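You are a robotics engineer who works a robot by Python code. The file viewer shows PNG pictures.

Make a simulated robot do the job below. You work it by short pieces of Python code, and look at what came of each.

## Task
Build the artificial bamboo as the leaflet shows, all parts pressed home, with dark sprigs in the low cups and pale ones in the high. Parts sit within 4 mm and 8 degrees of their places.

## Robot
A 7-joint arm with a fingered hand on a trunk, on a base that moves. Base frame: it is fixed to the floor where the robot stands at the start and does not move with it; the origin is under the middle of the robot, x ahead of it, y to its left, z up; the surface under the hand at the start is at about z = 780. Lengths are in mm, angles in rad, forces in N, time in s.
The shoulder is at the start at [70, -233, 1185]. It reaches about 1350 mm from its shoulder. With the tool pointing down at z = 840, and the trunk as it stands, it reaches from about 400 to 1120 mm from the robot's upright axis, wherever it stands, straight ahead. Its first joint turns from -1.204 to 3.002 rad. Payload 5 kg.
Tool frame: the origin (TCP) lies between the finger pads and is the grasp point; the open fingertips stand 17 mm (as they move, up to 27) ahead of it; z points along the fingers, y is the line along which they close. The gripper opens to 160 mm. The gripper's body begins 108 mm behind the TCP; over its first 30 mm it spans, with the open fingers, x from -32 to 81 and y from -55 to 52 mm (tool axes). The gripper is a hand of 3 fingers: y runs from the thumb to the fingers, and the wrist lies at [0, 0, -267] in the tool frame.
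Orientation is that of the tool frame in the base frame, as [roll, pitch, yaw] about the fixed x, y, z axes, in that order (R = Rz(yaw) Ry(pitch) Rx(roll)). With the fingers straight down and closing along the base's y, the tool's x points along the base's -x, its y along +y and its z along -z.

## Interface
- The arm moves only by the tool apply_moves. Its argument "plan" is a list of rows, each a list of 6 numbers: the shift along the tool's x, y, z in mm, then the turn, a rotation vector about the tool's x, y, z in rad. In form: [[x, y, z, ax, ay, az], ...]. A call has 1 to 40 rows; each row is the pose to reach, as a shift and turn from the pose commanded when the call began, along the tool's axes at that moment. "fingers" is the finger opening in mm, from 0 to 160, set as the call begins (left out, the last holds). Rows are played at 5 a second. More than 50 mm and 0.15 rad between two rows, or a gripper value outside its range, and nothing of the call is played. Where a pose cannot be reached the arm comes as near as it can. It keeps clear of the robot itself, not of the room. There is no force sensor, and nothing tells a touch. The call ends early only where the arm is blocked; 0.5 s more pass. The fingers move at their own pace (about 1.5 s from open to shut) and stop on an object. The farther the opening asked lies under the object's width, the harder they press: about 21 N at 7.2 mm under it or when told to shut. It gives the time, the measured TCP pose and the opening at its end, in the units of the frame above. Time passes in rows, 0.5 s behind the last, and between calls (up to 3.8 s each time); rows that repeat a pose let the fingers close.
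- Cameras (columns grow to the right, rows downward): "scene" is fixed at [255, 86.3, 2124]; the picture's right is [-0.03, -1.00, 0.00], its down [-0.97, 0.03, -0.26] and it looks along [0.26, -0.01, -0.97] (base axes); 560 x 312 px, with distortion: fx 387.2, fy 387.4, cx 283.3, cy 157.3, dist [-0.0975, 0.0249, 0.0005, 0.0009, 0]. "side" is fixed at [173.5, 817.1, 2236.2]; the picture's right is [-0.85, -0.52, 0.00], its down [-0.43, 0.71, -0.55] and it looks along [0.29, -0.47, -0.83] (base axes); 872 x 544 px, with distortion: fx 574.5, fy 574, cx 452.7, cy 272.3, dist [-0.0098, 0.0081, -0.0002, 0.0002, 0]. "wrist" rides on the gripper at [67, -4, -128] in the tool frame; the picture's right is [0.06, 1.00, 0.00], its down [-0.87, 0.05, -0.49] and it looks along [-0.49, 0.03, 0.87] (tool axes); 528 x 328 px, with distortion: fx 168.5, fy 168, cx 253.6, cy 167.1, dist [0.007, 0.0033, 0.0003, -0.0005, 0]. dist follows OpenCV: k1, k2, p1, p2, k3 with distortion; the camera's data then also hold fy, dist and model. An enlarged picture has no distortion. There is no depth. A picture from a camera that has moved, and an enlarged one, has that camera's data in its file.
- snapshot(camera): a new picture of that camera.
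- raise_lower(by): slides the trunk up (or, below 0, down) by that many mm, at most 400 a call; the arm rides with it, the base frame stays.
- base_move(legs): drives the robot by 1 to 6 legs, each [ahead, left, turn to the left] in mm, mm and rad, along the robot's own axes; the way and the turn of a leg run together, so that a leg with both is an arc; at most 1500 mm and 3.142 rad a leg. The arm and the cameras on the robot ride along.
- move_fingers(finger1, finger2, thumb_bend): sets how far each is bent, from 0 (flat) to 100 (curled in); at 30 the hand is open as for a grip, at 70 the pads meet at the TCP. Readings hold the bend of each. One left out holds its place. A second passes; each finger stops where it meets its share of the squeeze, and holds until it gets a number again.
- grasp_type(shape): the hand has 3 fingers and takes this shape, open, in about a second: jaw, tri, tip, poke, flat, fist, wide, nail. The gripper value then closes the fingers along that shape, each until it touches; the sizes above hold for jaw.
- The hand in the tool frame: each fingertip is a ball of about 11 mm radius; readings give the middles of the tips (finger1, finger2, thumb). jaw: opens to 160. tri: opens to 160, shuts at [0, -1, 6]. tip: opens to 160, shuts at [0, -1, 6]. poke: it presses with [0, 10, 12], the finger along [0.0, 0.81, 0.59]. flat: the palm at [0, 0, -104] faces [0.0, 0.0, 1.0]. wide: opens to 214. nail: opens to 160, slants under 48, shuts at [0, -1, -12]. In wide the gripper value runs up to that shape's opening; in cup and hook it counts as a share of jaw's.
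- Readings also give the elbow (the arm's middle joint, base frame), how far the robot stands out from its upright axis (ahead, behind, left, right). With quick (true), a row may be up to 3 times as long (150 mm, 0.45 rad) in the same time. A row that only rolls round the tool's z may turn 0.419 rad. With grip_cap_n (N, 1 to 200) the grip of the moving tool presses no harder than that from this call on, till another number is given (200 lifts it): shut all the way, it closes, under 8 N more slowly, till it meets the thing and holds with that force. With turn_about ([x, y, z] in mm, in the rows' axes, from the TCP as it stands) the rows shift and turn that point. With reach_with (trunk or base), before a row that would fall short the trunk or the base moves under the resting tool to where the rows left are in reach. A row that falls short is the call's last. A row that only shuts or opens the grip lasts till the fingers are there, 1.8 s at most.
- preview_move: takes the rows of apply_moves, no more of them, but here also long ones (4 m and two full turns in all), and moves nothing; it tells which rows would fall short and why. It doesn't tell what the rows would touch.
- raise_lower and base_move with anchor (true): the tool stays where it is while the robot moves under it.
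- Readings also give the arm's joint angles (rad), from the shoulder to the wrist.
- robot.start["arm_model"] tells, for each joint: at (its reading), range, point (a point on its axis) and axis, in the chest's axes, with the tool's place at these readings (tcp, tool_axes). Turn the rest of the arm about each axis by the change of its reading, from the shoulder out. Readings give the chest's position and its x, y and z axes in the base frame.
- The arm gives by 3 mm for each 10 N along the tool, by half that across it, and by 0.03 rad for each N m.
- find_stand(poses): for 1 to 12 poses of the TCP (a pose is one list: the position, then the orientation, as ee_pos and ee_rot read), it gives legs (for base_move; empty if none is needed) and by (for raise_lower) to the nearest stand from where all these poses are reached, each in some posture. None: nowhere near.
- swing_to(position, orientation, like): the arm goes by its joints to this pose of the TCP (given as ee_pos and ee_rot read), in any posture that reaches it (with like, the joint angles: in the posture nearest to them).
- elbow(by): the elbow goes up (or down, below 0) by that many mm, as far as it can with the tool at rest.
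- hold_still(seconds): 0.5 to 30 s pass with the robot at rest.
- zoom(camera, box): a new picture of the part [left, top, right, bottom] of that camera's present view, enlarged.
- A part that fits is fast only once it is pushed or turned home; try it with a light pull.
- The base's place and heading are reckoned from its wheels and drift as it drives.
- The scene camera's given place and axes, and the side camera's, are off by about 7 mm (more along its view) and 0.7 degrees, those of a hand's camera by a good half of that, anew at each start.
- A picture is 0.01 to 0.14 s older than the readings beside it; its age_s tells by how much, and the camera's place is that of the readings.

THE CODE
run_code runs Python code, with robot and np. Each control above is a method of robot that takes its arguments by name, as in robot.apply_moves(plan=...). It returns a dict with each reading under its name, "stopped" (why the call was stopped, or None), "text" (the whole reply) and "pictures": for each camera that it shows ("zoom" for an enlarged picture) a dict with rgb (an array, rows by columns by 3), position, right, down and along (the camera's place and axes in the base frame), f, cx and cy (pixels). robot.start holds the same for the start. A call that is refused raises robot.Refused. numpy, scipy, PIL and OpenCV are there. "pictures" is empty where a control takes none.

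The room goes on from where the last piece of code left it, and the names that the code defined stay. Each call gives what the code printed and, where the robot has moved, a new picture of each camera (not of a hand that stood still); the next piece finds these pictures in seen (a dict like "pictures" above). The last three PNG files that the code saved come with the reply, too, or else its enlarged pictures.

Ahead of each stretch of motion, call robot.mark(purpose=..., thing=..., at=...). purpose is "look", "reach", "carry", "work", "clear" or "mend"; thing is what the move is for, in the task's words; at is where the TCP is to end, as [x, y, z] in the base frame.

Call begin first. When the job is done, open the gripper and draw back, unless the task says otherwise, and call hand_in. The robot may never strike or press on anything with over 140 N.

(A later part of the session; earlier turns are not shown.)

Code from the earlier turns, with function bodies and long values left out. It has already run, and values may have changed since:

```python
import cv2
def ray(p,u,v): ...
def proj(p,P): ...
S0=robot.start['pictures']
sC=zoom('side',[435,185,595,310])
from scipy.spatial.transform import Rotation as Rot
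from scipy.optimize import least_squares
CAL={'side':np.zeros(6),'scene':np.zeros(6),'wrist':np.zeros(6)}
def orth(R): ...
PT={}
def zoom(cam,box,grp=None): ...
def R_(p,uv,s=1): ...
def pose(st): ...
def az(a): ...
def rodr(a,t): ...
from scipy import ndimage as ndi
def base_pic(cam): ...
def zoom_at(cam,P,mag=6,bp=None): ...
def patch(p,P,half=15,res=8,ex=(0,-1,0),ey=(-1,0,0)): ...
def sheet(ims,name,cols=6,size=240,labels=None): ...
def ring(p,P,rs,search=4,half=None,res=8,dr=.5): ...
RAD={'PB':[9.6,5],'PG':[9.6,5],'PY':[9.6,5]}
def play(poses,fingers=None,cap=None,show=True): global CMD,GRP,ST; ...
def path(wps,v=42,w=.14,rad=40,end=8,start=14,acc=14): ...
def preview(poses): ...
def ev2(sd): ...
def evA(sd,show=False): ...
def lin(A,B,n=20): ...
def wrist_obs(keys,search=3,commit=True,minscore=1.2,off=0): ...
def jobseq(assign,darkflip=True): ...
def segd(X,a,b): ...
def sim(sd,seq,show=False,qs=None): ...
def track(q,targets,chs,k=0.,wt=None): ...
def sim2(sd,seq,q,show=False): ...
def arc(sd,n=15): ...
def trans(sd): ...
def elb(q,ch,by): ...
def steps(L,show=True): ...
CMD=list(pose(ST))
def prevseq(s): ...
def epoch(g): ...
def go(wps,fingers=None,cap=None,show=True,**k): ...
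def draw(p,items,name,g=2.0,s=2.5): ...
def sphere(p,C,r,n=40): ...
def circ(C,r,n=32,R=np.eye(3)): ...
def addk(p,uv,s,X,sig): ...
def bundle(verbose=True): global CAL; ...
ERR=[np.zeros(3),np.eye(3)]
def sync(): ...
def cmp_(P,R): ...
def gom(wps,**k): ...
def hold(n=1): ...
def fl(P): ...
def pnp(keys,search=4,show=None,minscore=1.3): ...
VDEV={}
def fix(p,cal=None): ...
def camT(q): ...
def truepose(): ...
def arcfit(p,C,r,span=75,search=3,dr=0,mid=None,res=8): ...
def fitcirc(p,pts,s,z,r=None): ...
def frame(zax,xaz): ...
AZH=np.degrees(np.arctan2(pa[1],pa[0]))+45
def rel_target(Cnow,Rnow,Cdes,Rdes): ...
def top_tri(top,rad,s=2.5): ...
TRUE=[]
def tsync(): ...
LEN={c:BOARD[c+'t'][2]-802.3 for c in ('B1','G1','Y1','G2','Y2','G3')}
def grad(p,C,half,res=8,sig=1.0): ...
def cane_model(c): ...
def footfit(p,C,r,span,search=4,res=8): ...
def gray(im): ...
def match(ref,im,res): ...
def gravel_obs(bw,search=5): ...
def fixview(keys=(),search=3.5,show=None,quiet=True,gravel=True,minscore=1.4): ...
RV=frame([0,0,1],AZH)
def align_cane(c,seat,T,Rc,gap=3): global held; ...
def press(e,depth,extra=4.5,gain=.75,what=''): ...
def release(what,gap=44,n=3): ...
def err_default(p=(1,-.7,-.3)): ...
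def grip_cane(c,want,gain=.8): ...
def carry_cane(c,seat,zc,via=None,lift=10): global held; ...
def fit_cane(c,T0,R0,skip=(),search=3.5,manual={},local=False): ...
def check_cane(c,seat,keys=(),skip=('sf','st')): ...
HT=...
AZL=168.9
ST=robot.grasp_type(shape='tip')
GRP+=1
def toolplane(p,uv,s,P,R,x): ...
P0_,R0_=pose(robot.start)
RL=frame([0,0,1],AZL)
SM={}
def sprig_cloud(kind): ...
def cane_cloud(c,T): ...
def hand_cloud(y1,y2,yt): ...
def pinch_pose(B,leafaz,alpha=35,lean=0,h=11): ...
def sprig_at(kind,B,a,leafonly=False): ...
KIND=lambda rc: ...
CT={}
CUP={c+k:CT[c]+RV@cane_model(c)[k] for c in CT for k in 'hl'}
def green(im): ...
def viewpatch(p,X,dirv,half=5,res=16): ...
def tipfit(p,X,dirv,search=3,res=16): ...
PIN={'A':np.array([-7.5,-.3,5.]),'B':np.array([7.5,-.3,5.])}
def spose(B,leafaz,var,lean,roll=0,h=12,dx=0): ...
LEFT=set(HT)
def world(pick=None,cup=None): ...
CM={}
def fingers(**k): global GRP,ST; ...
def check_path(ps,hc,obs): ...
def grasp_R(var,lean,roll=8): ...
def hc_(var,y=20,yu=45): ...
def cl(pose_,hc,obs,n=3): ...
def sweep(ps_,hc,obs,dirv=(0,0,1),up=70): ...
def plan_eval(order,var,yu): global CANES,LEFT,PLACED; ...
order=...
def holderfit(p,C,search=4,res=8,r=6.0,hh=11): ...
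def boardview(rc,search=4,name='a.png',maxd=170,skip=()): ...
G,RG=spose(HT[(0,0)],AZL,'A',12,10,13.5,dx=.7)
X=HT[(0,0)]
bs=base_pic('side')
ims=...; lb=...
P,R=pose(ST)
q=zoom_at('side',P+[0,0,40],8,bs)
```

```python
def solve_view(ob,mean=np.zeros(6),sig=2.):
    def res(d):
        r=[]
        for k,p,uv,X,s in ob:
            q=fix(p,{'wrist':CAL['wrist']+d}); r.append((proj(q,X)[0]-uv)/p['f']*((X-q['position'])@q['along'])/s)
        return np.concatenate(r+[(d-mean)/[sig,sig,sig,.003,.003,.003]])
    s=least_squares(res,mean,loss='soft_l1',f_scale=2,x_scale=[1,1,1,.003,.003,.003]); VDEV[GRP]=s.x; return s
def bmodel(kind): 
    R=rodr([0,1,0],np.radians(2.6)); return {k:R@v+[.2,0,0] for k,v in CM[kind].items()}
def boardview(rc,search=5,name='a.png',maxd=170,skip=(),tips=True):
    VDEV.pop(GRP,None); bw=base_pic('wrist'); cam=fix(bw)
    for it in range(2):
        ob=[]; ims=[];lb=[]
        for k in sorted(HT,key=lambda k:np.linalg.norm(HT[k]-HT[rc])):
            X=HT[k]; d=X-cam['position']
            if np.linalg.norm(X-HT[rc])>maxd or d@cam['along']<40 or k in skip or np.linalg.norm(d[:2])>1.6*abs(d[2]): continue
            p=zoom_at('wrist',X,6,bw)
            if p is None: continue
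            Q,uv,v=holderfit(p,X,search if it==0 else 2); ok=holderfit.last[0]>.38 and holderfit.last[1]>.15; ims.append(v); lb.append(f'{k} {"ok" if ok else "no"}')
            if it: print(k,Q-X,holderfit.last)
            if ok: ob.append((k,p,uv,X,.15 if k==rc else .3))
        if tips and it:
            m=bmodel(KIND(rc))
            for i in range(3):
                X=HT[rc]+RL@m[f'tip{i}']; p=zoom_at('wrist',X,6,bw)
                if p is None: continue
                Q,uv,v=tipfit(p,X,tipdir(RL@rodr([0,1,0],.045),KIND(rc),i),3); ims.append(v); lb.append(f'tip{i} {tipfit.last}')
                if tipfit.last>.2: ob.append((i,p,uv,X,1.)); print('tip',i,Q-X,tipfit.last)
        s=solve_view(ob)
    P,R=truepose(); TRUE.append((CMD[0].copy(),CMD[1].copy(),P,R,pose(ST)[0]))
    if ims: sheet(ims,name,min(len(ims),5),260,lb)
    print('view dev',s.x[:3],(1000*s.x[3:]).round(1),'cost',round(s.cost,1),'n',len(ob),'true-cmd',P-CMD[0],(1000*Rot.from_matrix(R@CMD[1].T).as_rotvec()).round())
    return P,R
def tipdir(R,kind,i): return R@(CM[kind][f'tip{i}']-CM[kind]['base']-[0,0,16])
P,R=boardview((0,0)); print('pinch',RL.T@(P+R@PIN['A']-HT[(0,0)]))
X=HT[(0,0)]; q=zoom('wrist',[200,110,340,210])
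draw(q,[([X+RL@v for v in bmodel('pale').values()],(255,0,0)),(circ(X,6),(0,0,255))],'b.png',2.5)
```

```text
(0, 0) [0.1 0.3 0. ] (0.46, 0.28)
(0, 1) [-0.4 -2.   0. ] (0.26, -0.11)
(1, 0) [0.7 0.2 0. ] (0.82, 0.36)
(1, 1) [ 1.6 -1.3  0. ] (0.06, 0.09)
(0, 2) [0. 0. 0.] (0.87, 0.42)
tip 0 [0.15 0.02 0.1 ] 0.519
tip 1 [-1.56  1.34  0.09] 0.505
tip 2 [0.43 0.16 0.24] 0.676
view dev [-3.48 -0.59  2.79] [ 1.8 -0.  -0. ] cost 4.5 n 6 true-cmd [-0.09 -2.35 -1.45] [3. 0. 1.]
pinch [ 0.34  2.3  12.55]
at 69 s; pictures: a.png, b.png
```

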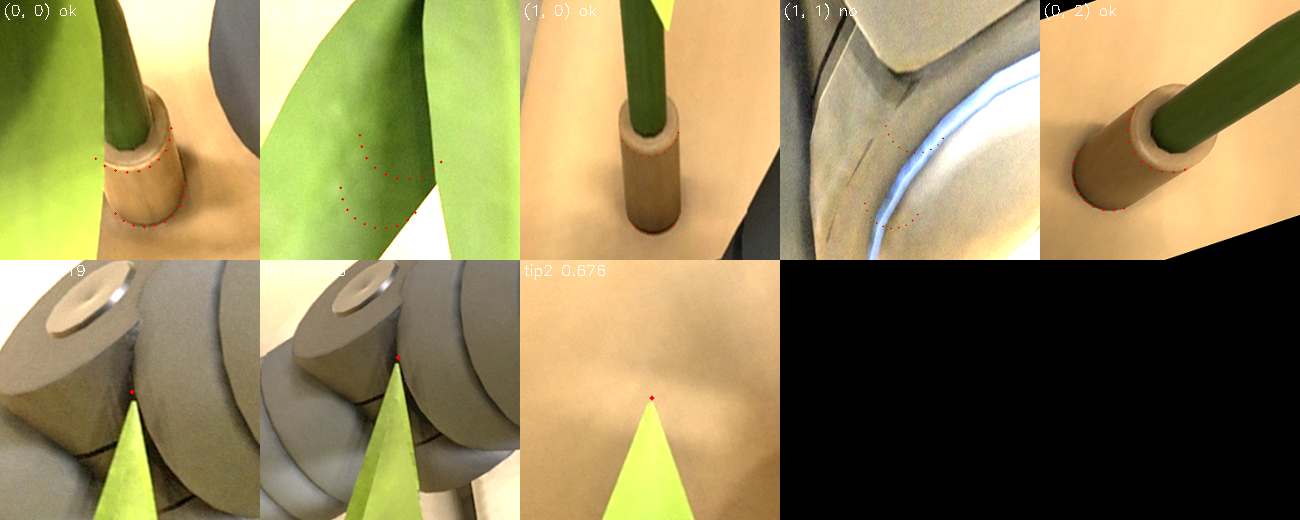

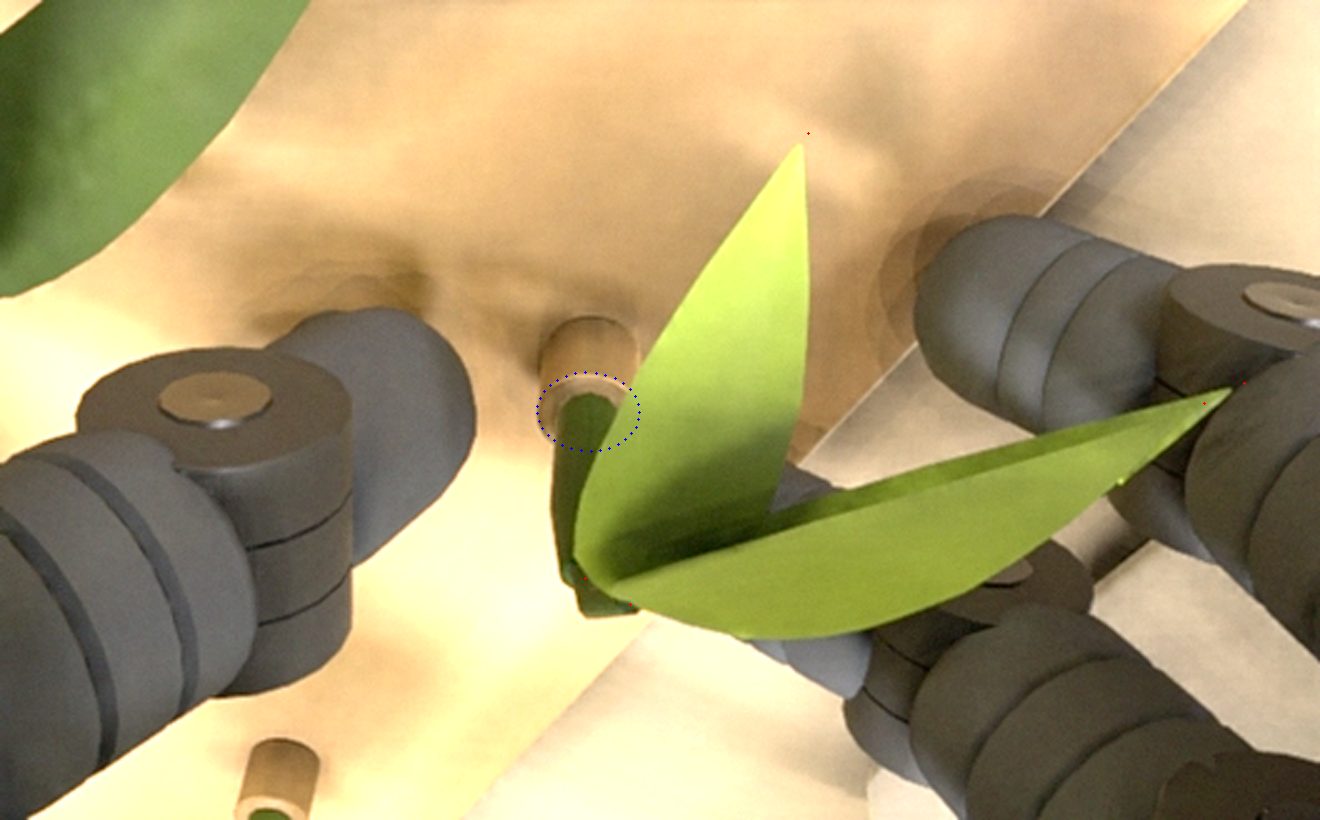

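```python
d=RL@(np.array([.7,0,13.3])-RL.T@(P+R@PIN['A']-HT[(0,0)]))
play([(CMD[0]+.9*d,CMD[1])])
robot.mark(purpose='reach',thing='pale sprig',at=fl(pose(ST)[0]))
fingers(finger2=76,thumb_bend=76)
P,R=boardview((0,0),tips=False); print('pinch',RL.T@(P+R@PIN['A']-HT[(0,0)]))
q=zoom('wrist',[200,110,340,210])
draw(q,[([X+RL@v for v in bmodel('pale').values()],(255,0,0)),(circ(X,6),(0,0,255))],'b.png',2.5)
```

```text
t 69.3 rows 1 tcp [504.6 -41.5 815.6] err [-1.96 -0.04  0.37] rot err(mrad) [ 1. -2. -0.] gap 54.1 q [ 0.26  1.98 -1.54  1.78 -0.08  0.11  0.1 ] elb [ 265.   43. 1566.]
bend [53.0, 69.0, 73.0] tips [[15.4, 45.4, 5.6], [-14.9, 13.4, 3.9], [-0.3, -6.1, 2.0]] gap 38.2
(0, 0) [-0.1  1.8  0. ] (0.15, 0.02)
(0, 1) [0.2 1.5 0. ] (0.28, -0.09)
(1, 0) [-0.4 -0.2  0. ] (0.13, 0.29)
(1, 1) [1.4 1.3 0. ] (0.07, 0.17)
(0, 2) [-0.4  1.   0. ] (0.85, 0.32)
view dev [-3.76  2.22 -1.55] [-0.4 -1.2 -0.9] cost 2.5 n 1 true-cmd [-0.06 -3.48  2.99] [-1. -3. -0.]
pinch [ 0.4   1.36 17.69]
at 70 s; pictures: scene, wrist, side, a.png, b.png
```

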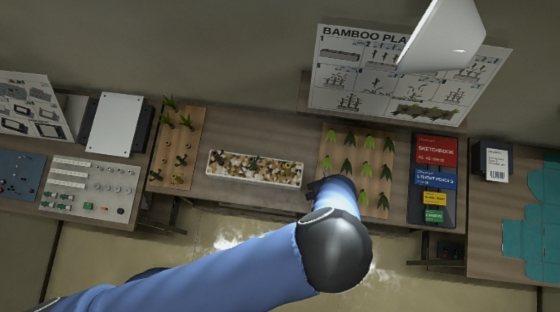

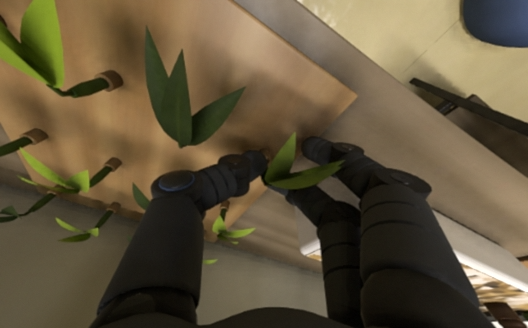

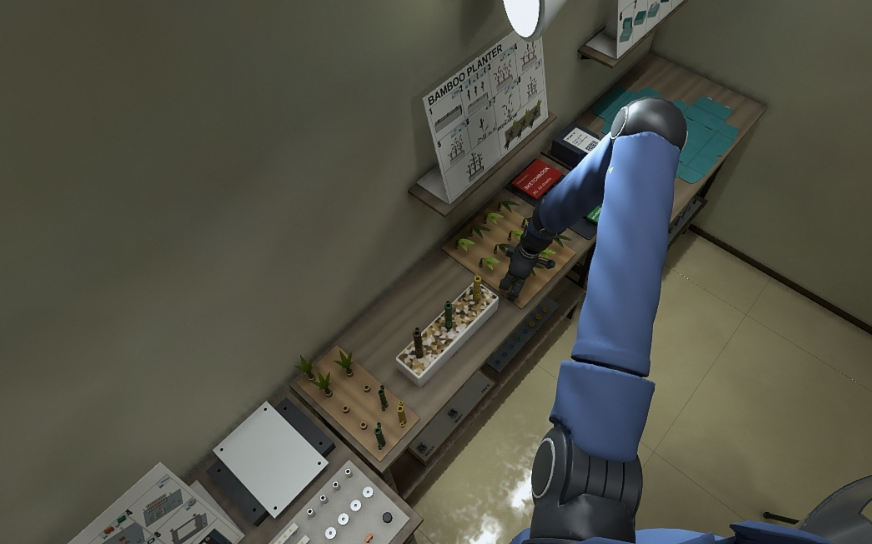

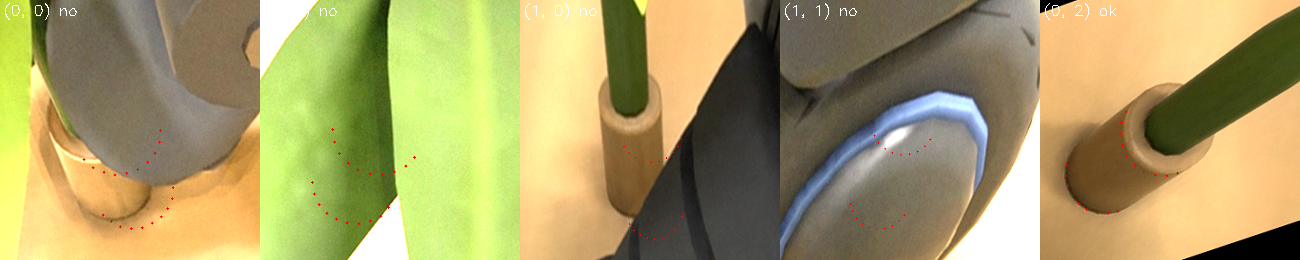

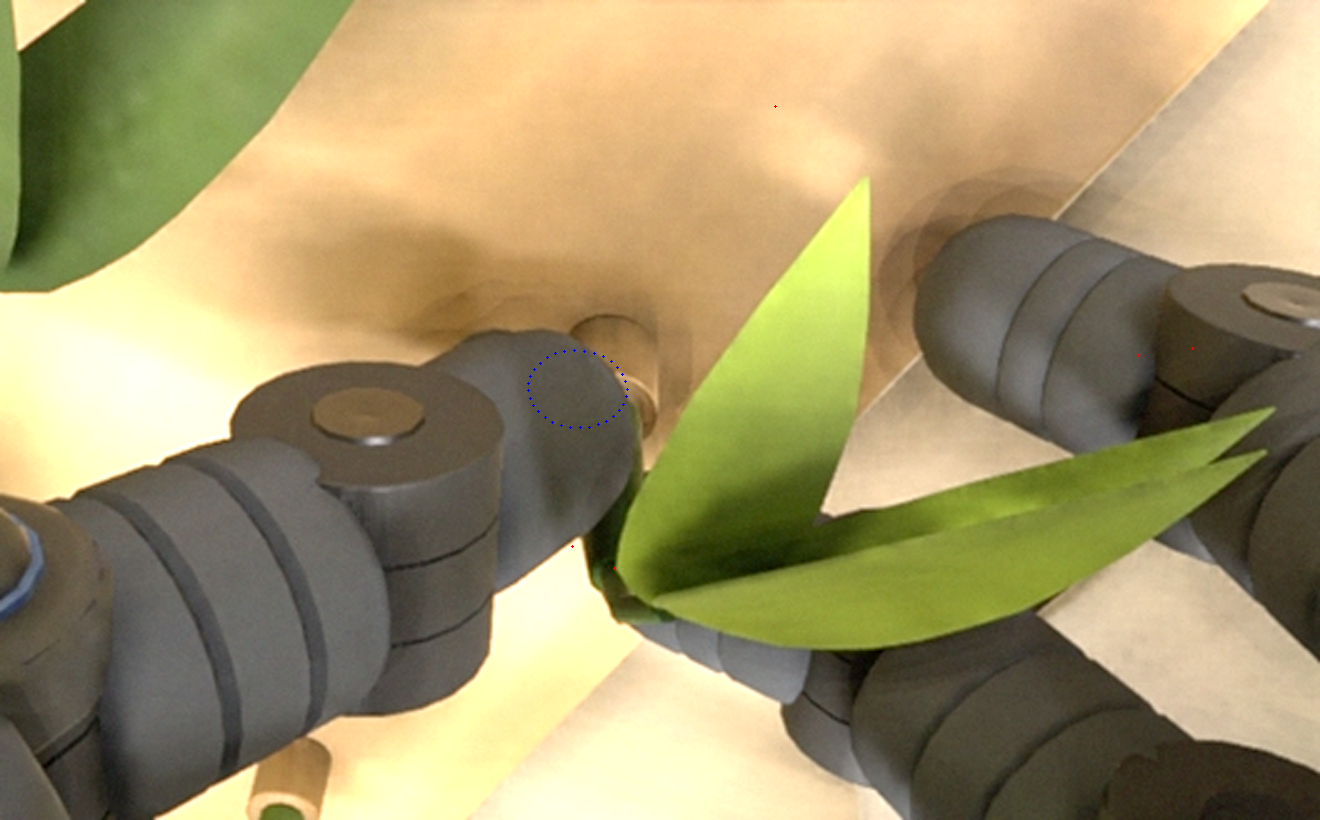

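```python
robot.mark(purpose='carry',thing='pale sprig',at=fl(CUP['G1h']+[0,0,18]))
C0=CMD[0].copy(); R0=CMD[1].copy(); sy=-R0[:,1]*[1,1,0]
play([(C0+sy*1.0+[0,0,z],R0) for z in (2,6,11,18,30,50,75,90)]); print(ST['fingertips'],ST['bend'])
P,R=fixview()
q=zoom('wrist',[200,110,340,210]); draw(q,[],'a.png',2.5)
q2=zoom_at('side',P,10); draw(q2,[],'b.png',2.5,1.5)
```

```text
t 72.3 rows 8 tcp [506.1 -42.1 905.2] err [-0.72  0.33 -0.03] rot err(mrad) [ 1. -2. -0.] gap 37.6 q [ 0.26  2.12 -1.48  1.86 -0.13  0.18  0.11] elb [ 237.   68. 1637.]
[[15.4, 45.4, 5.6], [-14.8, 13.6, 3.6], [0.3, -5.6, 2.8]] [53.0, 69.0, 74.0]
view dev [0. 0. 0.] [0. 0. 0.] cost 0.0 gravel 0 rings 0 true [506.1 -42.1 905.2] true-cmd [-0.72  0.33 -0.03] [ 1. -2. -0.]
at 72 s; pictures: scene, wrist, side, a.png, b.png
```

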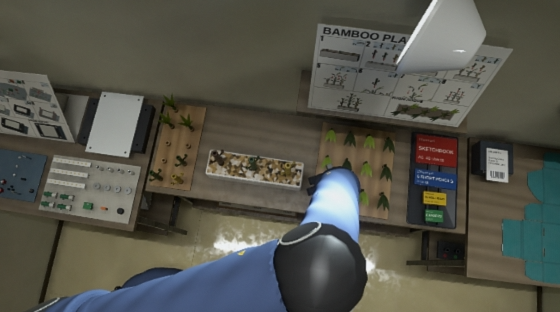

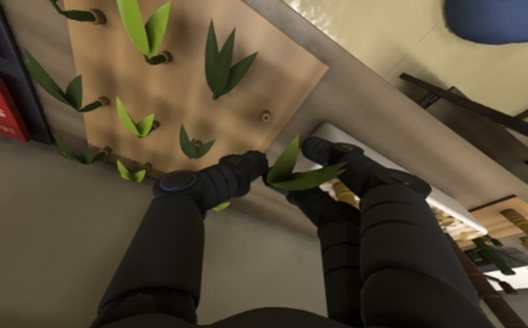

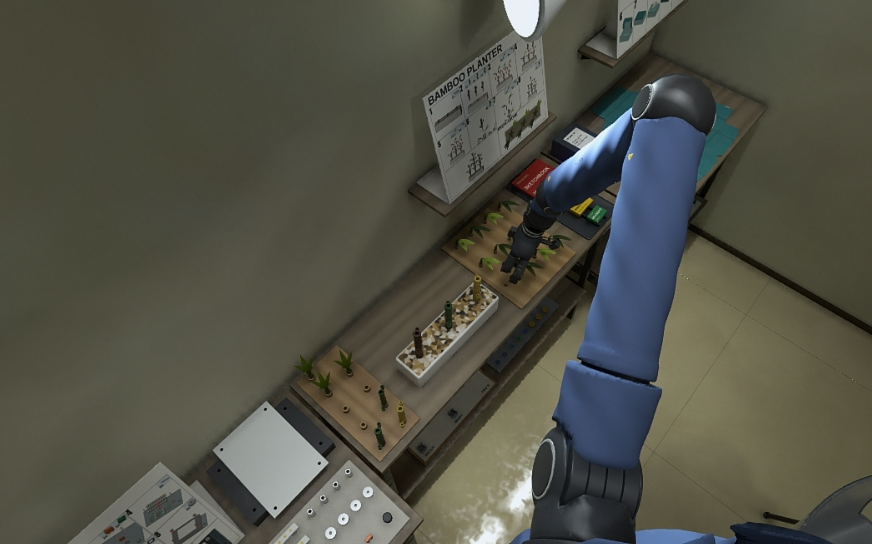

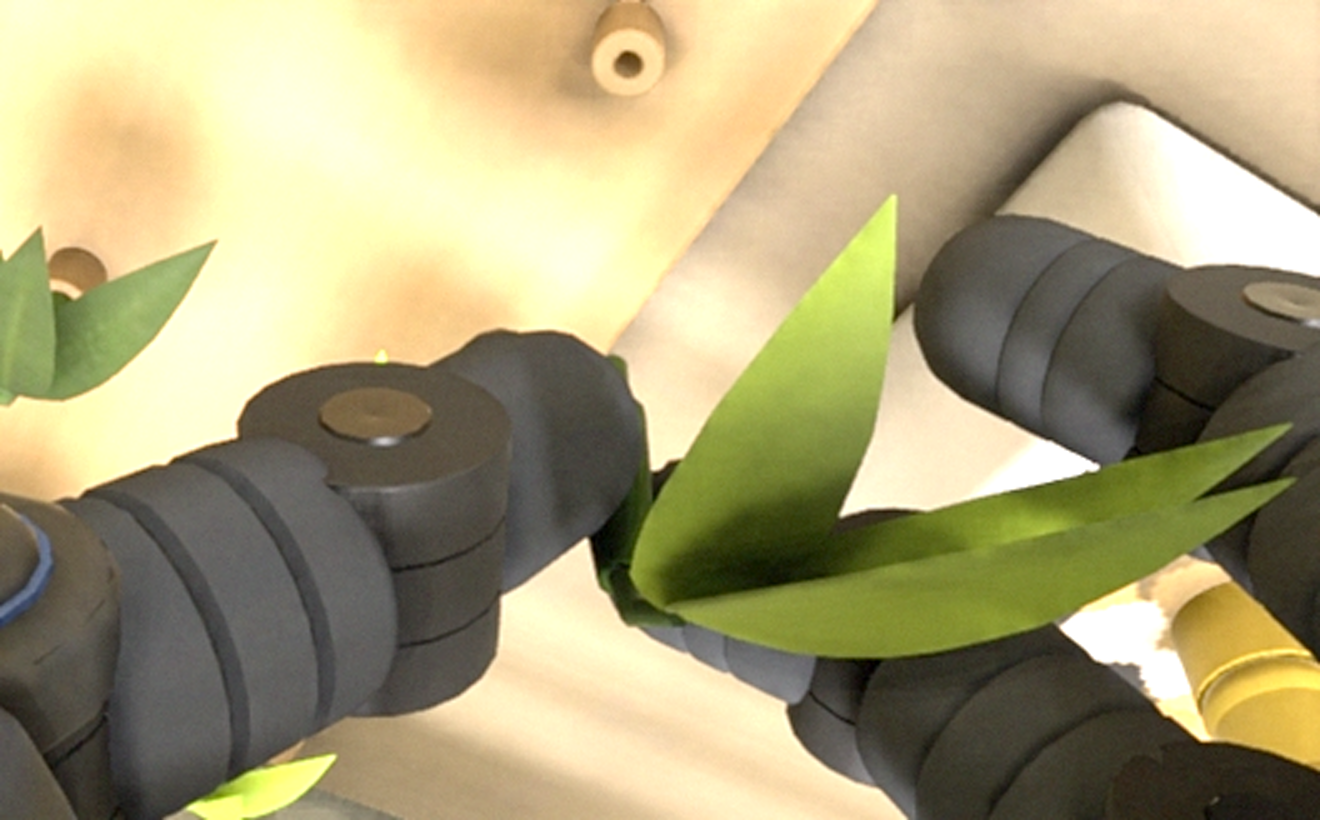

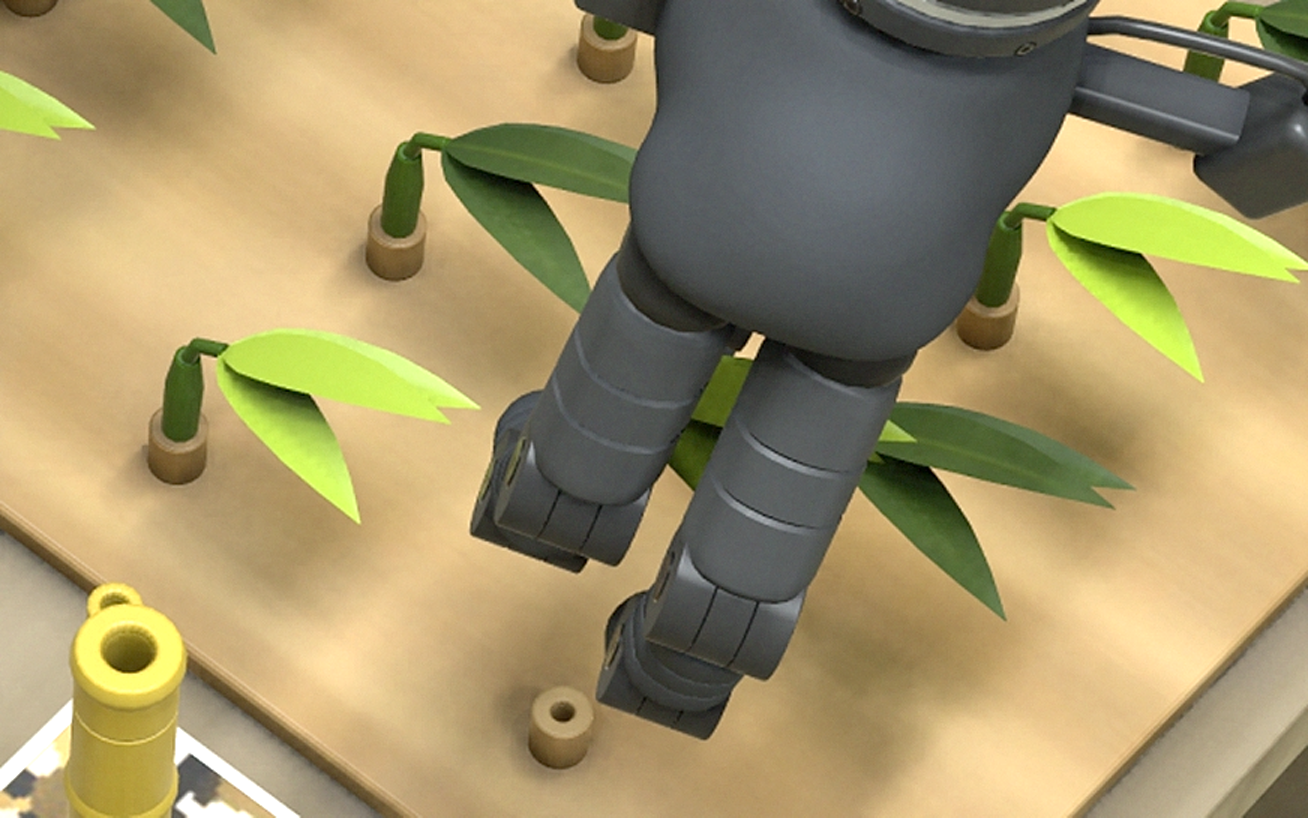

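```python
def fit_pts(kind,obs,S0_,R0_,prior=(2,2,1.5,.1,.1,.2)):
    """obs: (name or point, ray, sigma)"""
    def pt(k): return CM[kind][k] if isinstance(k,str) else np.array(k,float)
    c=np.array([0,0,13.])
    def T(x):
        R=Rot.from_rotvec(x[3:]).as_matrix()@R0_; return S0_+R0_@c+x[:3]-R@c,R
    def res(x):
        S,R=T(x); return np.concatenate([np.cross(S+R@pt(k)-o,d)/s for k,(o,d),s in obs]+[x/np.array(prior)])
    s=least_squares(res,np.zeros(6),loss='soft_l1',x_scale=[1,1,1,.02,.02,.02]); S,R=T(s.x)
    C=np.linalg.inv(s.jac.T@s.jac); tip=lambda x:(lambda S,R:S+R@[0,0,-8])(*T(x)); J=np.array([(tip(s.x+np.eye(6)[i]*1e-4)-tip(s.x))/1e-4 for i in range(6)]).T
    print('resid',[(k if isinstance(k,str) else 'pt',round(float(np.linalg.norm(s.fun[3*i:3*i+3])*sg),2)) for i,(k,_,sg) in enumerate(obs)],'seat',S,'tilt',np.degrees(R[:2,2]),'yaw',round(np.degrees(np.arctan2(R[1,0],R[0,0])),1),'peg sd',np.sqrt(np.diag(J@C@J.T)))
    return S,R
P,R=truepose(); S0_=P+R@[-7.5,3.8,3.2]-[0,0,13]
obs=[(k,R_(q,uv,2.5),s) for k,uv,s in (('tip2',(894,194),.15),('tip0',(1293,423),.15),('tip1',(1296,478),.15),('top',(617,580),.5),('base',(662,607),.6))]
S,Rs=fit_pts('pale',obs,S0_,frame([0,0,1],AZL-10))
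print('pinch height',Rs.T@(P+R@[-7.3,4,3.2]-S))
def sprig_draw(kind,S,Rs): return [([S+Rs@v for v in CM[kind].values()],(255,0,0)),(circ(S,4,16,Rs),(0,0,255)),(circ(S+Rs@[0,0,-8],2.1,12,Rs),(255,0,255)),(circ(S+Rs@[0,0,28],2.5,12,Rs),(255,128,0))]
draw(q,sprig_draw('pale',S,Rs),'a.png',2.5)
held=(R.T@(S-P),R.T@Rs)
def tool_for(S,Rs): R=Rs@held[1].T; return S-R@held[0],R
H,RH=tool_for(CUP['G1h']+[0,0,20],frame([0,0,1],AZH))
def rmid(Ra,Rb,f):
    """part way from Ra to Rb, turning about the upright with the lean riding along"""
    a=np.arctan2(Ra[1,0],Ra[0,0]); b=np.arctan2(Rb[1,0],Rb[0,0]); d=(b-a+np.pi)%(2*np.pi)-np.pi
    Rb0=rodr([0,0,1],-d)@Rb; return rodr([0,0,1],d*f)@Rot.from_rotvec(f*Rot.from_matrix(Rb0@Ra.T).as_rotvec()).as_matrix()@Ra
ERR[0]=np.array([0,-1,0.]); ERR[1]=np.eye(3)
W=[([505,-30,1005],rmid(R,RH,.25)),([530,90,1015],rmid(R,RH,.6)),([H[0],H[1],1005],rmid(R,RH,.97)),(H,RH)]
LEFT.discard((0,0)); ps=path([cmp_(*w) for w in W],rad=[50,50,25]); print(len(ps),check_path(ps,hc_('A',11,45),world(None,'G1h')),preview(ps))
```

```text
resid [('tip2', 0.12), ('tip0', 0.05), ('tip1', 0.1), ('top', 0.23), ('base', 0.92)] seat [513.93 -36.28 888.28] tilt [-0.47  3.53] yaw 167.3 peg sd [0.51 0.56 0.51]
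pinch height [ 0.87  1.24 15.11]
21 [('G1', 8.2, 'f2t'), ('shelf', 13.6, 'cam')] every row is in reach
fingertips at the last pose, as now bent (base frame): [[584.0, 133.0, 968.0], [573.0, 174.0, 977.0], [596.0, 184.0, 975.0]]
at 72 s; pictures: scene, wrist, side, a.png
```

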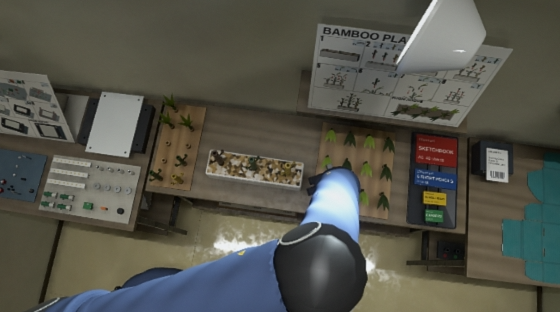

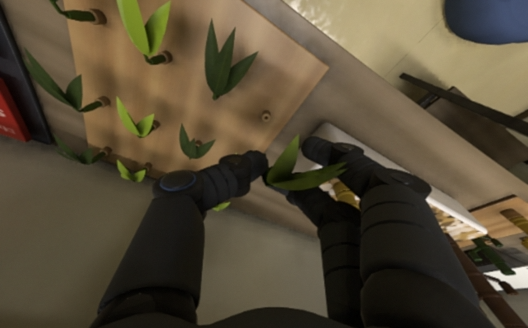

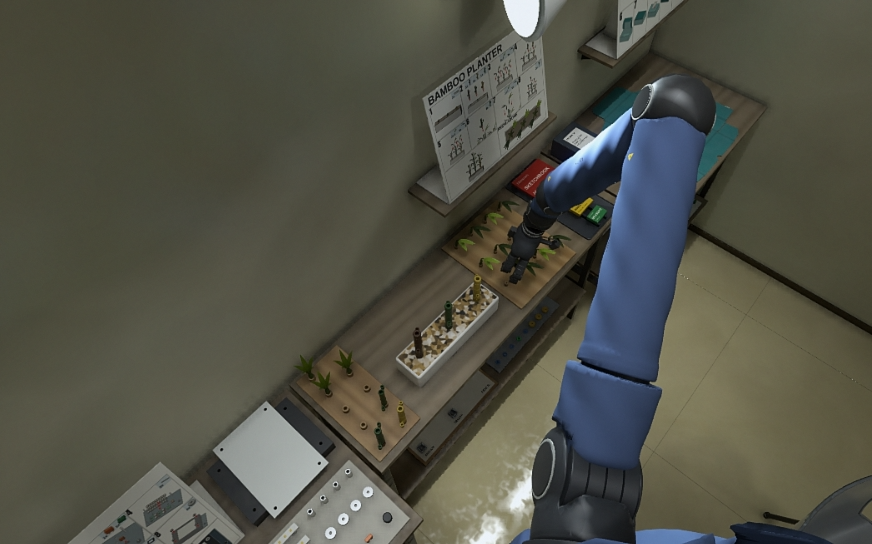

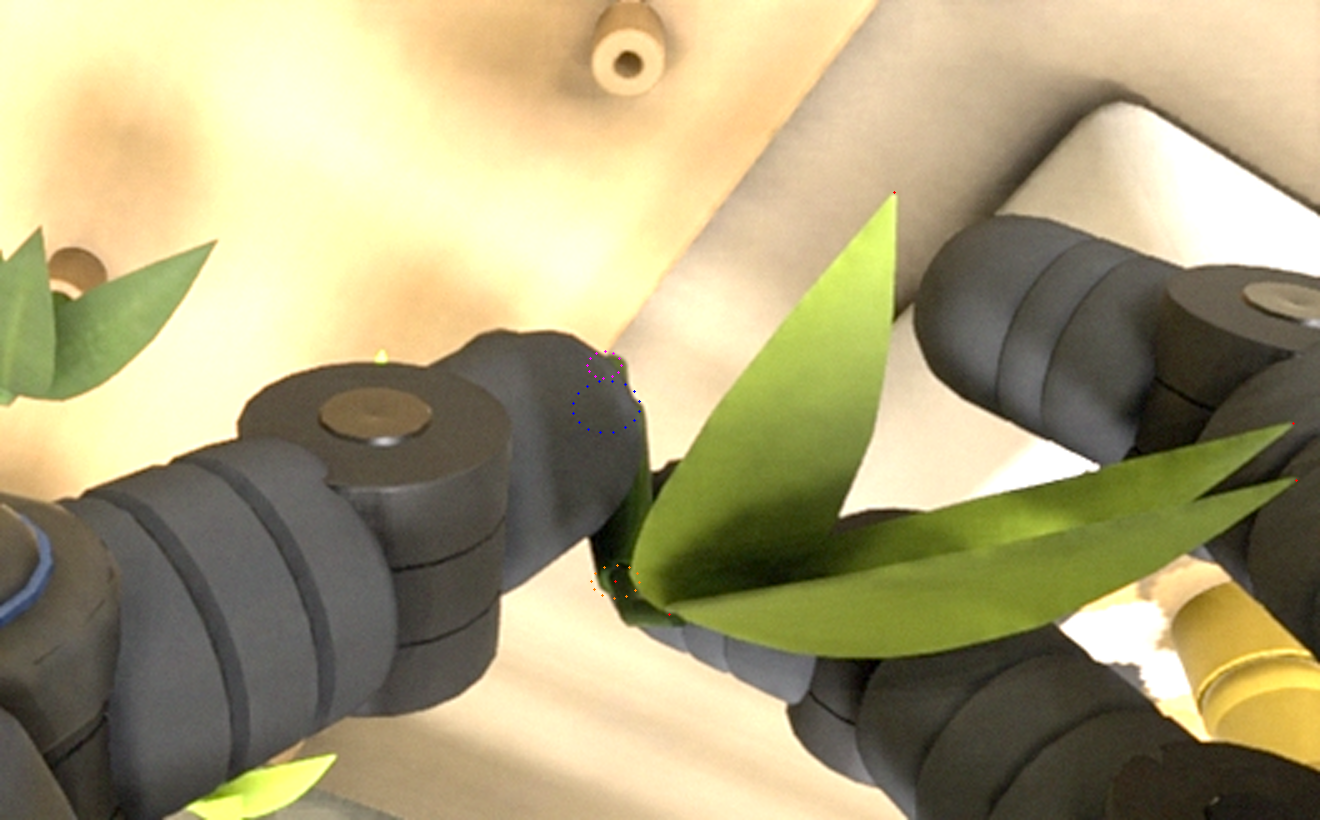

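```python
def measure_cane(c,cams=('side','scene')):
    ims=[];lb=[]; Mo=cane_model(c); obs=[]
    for cam in cams:
        bp=base_pic(cam)
        for k in 'thl':
            X=CT[c] if k=='t' else CUP[c+k]; p=zoom_at(cam,X,6,bp)
            if p is None: continue
            Q,uv,v=ring(p,X,RAD[c+k],2); ims.append(v); lb.append(c+k+cam[:2]); print(c+k,cam,Q-X,ring.last)
            if ring.last[1]>1.45: obs.append((k,ray(fix(p),*uv)))
    def res(x):
        R=Rot.from_rotvec(x[3:]).as_matrix()@RV; S=CT[c]-[0,0,LEN[c]]+x[:3]
        return np.concatenate([np.cross(S+R@(Mo[k]+[0,0,LEN[c]])-o,d)/.15 for k,(o,d) in obs]+[x/[.15,.15,.3,.005,.005,.05]])
    x=least_squares(res,np.zeros(6),x_scale=[1,1,1,.01,.01,.03]).x; R=Rot.from_rotvec(x[3:]).as_matrix()@RV; S=CT[c]-[0,0,LEN[c]]+x[:3]
    print(c,'shift',x[:3],'rot deg',np.degrees(x[3:]),'n',len(obs))
    for k in 'thl': PT[c+k]=S+R@(Mo[k]+[0,0,LEN[c]])
    return ims,lb
ims=[];lb=[]
for c in ('B1','G1','Y1'): a,b=measure_cane(c); ims+=a; lb+=b
sheet(ims,'a.png',6,200,lb)
for c in ('B1','G1','Y1'):
    for k in 'hl': print(c+k,PT[c+k]-CUP[c+k]); CUP[c+k]=PT[c+k].copy()
H,RH=tool_for(CUP['G1h']+[0,0,20],frame([0,0,1],AZH))
W=[([503,-30,1005],rmid(R,RH,.25)),([517,110,1015],rmid(R,RH,.58)),([H[0],H[1],1005],rmid(R,RH,.97)),(H,RH)]
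ps=path([cmp_(*w) for w in W],rad=[50,50,25]); print(check_path(ps,hc_('A',11,45),world(None,'G1h')))
gom(W,rad=[50,50,25])
P,R=fixview(['G1t','G1l','Y1t','Y1h','B1t','B1h'],quiet=False,search=4)
S,Rs=P+R@held[0],R@held[1]; print('seat-cup',S-CUP['G1h'])
it=sprig_draw('pale',S,Rs)+[(circ(CUP['G1h'],4.4),(0,255,255))]
q=zoom('wrist',[200,110,340,210]); draw(q,it,'b.png',2.5)
q2=zoom_at('side',S+[0,0,10],14); draw(q2,it,'c.png',2.5,1.5)
```

```text
B1t side [ 0.  -0.1  0. ] (array([8.9, 5.4]), np.float64(2.13))
B1h side [ 0.2  -0.15  0.  ] (array([4.2, 2.8]), np.float64(1.94))
B1l side [-0.05  0.2   0.  ] (array([4.4, 2.8]), np.float64(2.23))
B1t scene [-0.15 -0.2   0.  ] (array([8.9, 5.3]), np.float64(2.16))
B1h scene [-0.15  0.15  0.  ] (array([4.2, 3. ]), np.float64(2.18))
B1l scene [-0.25 -0.4   0.  ] (array([4.3, 3. ]), np.float64(2.27))
B1 shift [ 0.03 -0.02 -0.13] rot deg [ 0.04 -0.04  0.25] n 6
G1t side [-0.1  0.   0. ] (array([9. , 5.1]), np.float64(1.99))
G1h side [ 0.05 -0.2   0.  ] (array([4.1, 2.6]), np.float64(1.43))
G1l side [ 0.45 -0.2   0.  ] (array([4.5, 2.8]), np.float64(2.18))
G1t scene [-0.15 -0.25  0.  ] (array([8.9, 5.4]), np.float64(2.29))
G1h scene [-0.4  0.   0. ] (array([4.3, 3. ]), np.float64(2.27))
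G1l scene [ 0.3  -0.25  0.  ] (array([4.3, 3. ]), np.float64(2.37))
G1 shift [ 0.08 -0.11  0.03] rot deg [ 0.02 -0.09 -0.58] n 5
Y1t side [ 0.05 -0.1   0.  ] (array([9.3, 5. ]), np.float64(2.24))
Y1h side [-0.4  -0.15  0.  ] (array([4.9, 2.9]), np.float64(1.3))
Y1l side [0.3  0.05 0.  ] (array([5. , 2.7]), np.float64(2.53))
Y1t scene [-0.2 -0.2  0. ] (array([9.2, 5. ]), np.float64(2.21))
Y1h scene [-0.4 -0.1  0. ] (array([4.4, 2.7]), np.float64(2.11))
Y1l scene [-0.05 -0.05  0.  ] (array([4.6, 2.7]), np.float64(2.22))
Y1 shift [-0.03 -0.02 -0.05] rot deg [ 0.07 -0.04 -0.51] n 5
B1h [ 0.05 -0.02 -0.13]
B1l [-0.1  -0.13 -0.12]
G1h [-0.25 -0.28  0.04]
G1l [0.2  0.01 0.02]
Y1h [-0.26 -0.22 -0.07]
Y1l [ 0.12  0.05 -0.04]
[('G1', 8.4, 'f2t'), ('G1', 13.8, 'f2t')]
t 76.8 rows 21 tcp [594.2 178.5 975.5] err [ 0.58  0.03 -1.25] rot err(mrad) [ 1.  2. -0.] gap 37.1 q [-0.46  2.37 -0.76  1.94 -0.22  0.54 -1.8 ] elb [ 445.  242. 1717.]
G1t [-0.25 -0.2   0.  ] (array([8.7, 5.4]), np.float64(0.67))
G1l [1.15 0.3  0.  ] (array([5.1, 3.3]), np.float64(0.25))
Y1t [ 0.4  -0.15  0.  ] (array([9.1, 4.7]), np.float64(1.45))
Y1h [-0.05  0.1   0.  ] (array([4.6, 2.4]), np.float64(2.17))
B1t [-0.15  0.7   0.  ] (array([8.9, 4.5]), np.float64(0.67))
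B1h [-0.65  0.8   0.  ] (array([4.5, 3. ]), np.float64(0.44))
view dev [ 0.04 -2.84 -1.52] [ 0.4 -0.7 -2.7] cost 17.2 gravel 14 rings 2 true [597.1  177.22 974.66] true-cmd [ 3.48 -1.24 -2.08] [3. 1. 1.]
seat-cup [ 3.47 -0.21 17.92]
at 77 s; pictures: scene, wrist, side, a.png, b.png, c.png
```

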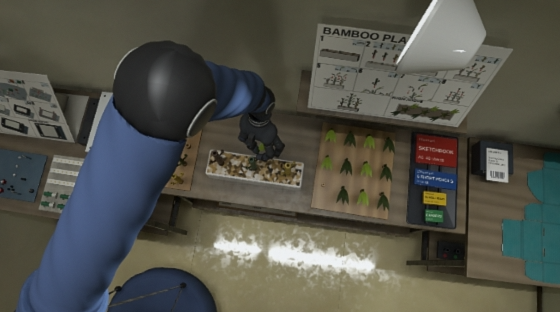

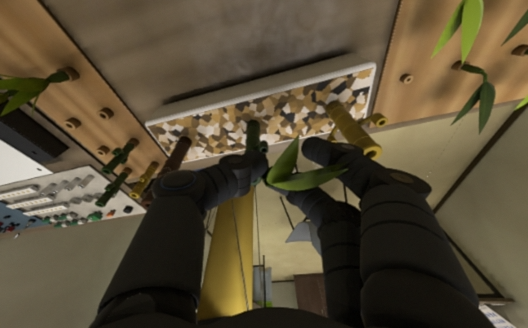

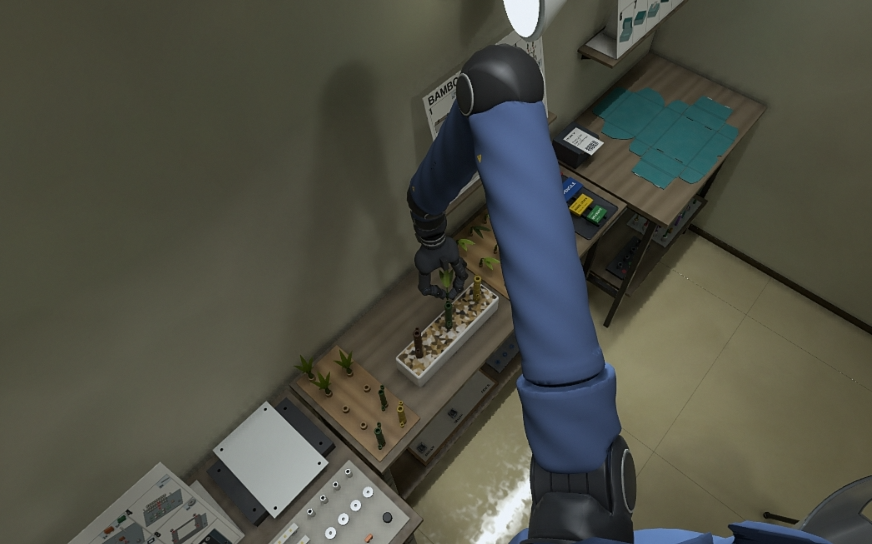

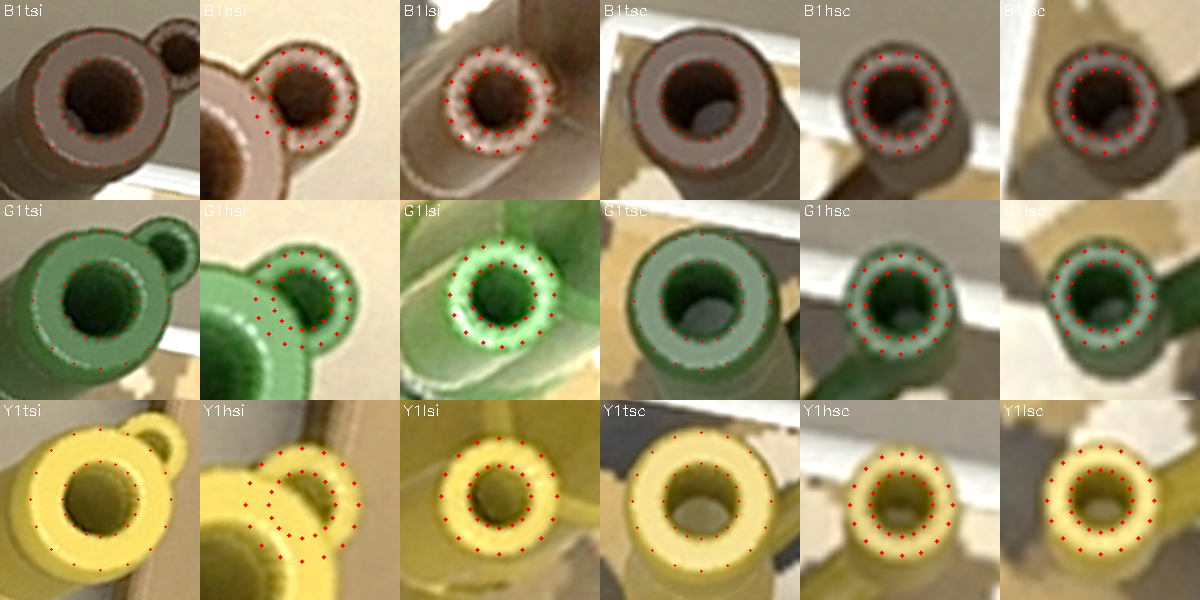

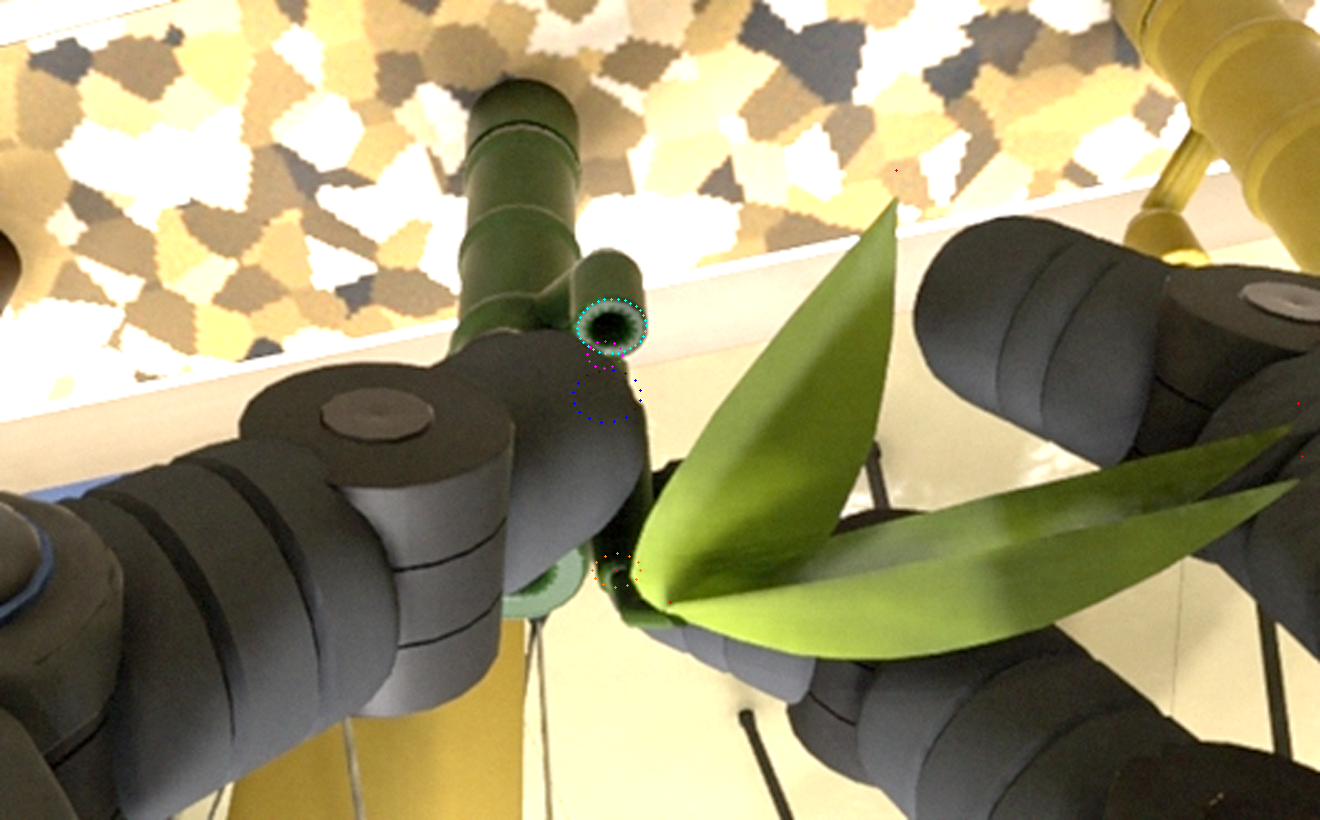

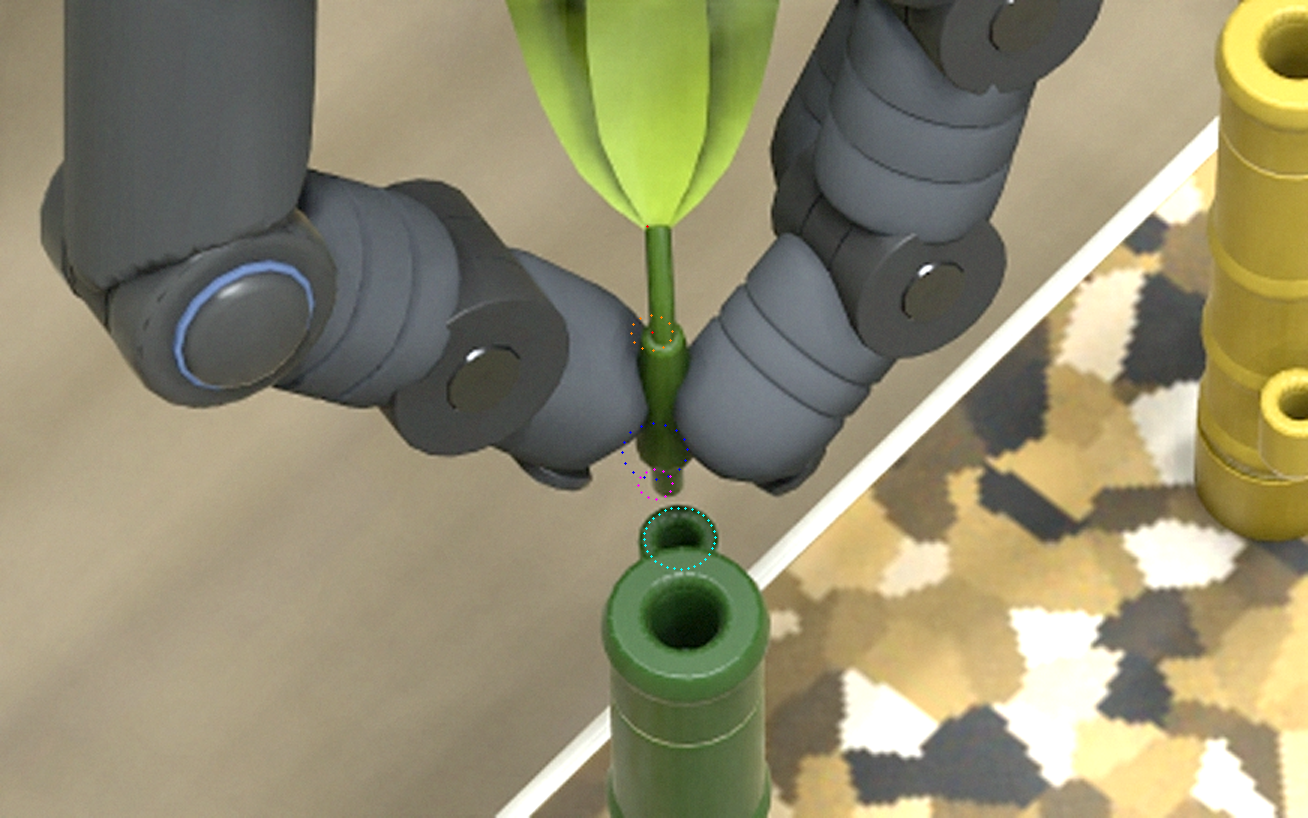

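```python
w_=S0['wrist']; Rw=orth(np.array([w_['right'],w_['down'],w_['along']]).T); MOUNT=(R0_.T@(w_['position']-P0_),R0_.T@Rw); print(MOUNT)
def truepose():
    o,Rc=camT(fix(base_pic('wrist'),{'wrist':VDEV.get(GRP,np.zeros(6))*0})); d=VDEV.get(GRP,np.zeros(6))
    b=base_pic('wrist'); o1,R1=camT(fix(b,CAL)); o2,R2=camT(fix(b)); R=Rc@MOUNT[1].T; P=o-R@MOUNT[0]; D=R2@R1.T
    return o2+D@(P-o1),D@R
P,R=truepose(); print(P,P-CMD[0])
def tips_obs(kind,S,Rs,cams=('wrist','side'),search=3,minscore=.2):
    obs=[];ims=[];lb=[]
    for cam in cams:
        bp=base_pic(cam)
        for i in range(3):
            X=S+Rs@CM[kind][f'tip{i}']; p=zoom_at(cam,X,6,bp)
            if p is None: continue
            Q,uv,v=tipfit(p,X,tipdir(Rs,kind,i),search); ims.append(v); lb.append(f'{cam[:2]}{i} {tipfit.last}')
            if tipfit.last>minscore: obs.append((f'tip{i}',ray(fix(p),*uv),.2 if cam=='wrist' else .4))
    return obs,ims,lb
obs=[(k,R_(q,uv,2.5),s) for k,uv,s in (('tip2',(895,198),.15),('tip0',(1293,424),.15),('tip1',(1298,480),.15),('top',(617,580),.4))]
obs+=[('top',R_(q2,(663,338),1.5),.2),('base',R_(q2,(658,227),1.5),.4),([0,0,-9],R_(q2,(667,482),1.5),.2)]
S,Rs=fit_pts('pale',obs,S,Rs,(3,3,3,.1,.1,.2))
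o2_,ims,lb=tips_obs('pale',S,Rs,search=1.5); sheet(ims,'a.png',6,220,lb)
S,Rs=fit_pts('pale',obs+o2_[3:],S,Rs,(3,3,3,.1,.1,.2))
print('tip-cup',S+Rs@[0,0,-9]-CUP['G1h']); held=(R.T@(S-P),R.T@Rs)
it=sprig_draw('pale',S,Rs)+[(circ(CUP['G1h'],4.4),(0,255,255))]
q3=zoom_at('scene',S+[0,0,10],9); draw(q3,it,'b.png',2.5,2.2); draw(q2,it,'c.png',2.5,1.5)
```

```text
(array([  67.45,   -4.52, -127.66]), array([[ 0.06, -0.87, -0.49],
       [ 1.  ,  0.05,  0.03],
       [-0.  , -0.49,  0.87]]))
[595.56 177.67 975.09] [ 1.93 -0.8  -1.65]
resid [('tip2', 0.16), ('tip0', 0.35), ('tip1', 0.28), ('top', 0.48), ('top', 0.21), ('base', 0.5), ('pt', 1.04)] seat [585.46 177.28 958.3 ] tilt [-0.24  0.26] yaw -55.1 peg sd [0.37 0.45 0.39]
resid [('tip2', 0.13), ('tip0', 0.28), ('tip1', 0.24), ('top', 0.43), ('top', 0.15), ('base', 0.59), ('pt', 1.24), ('tip0', 1.38)] seat [585.35 177.48 958.32] tilt [-0.19  0.11] yaw -55.2 peg sd [0.37 0.43 0.39]
tip-cup [ 2.06 -0.23  9.16]
at 77 s; pictures: a.png, b.png, c.png
```

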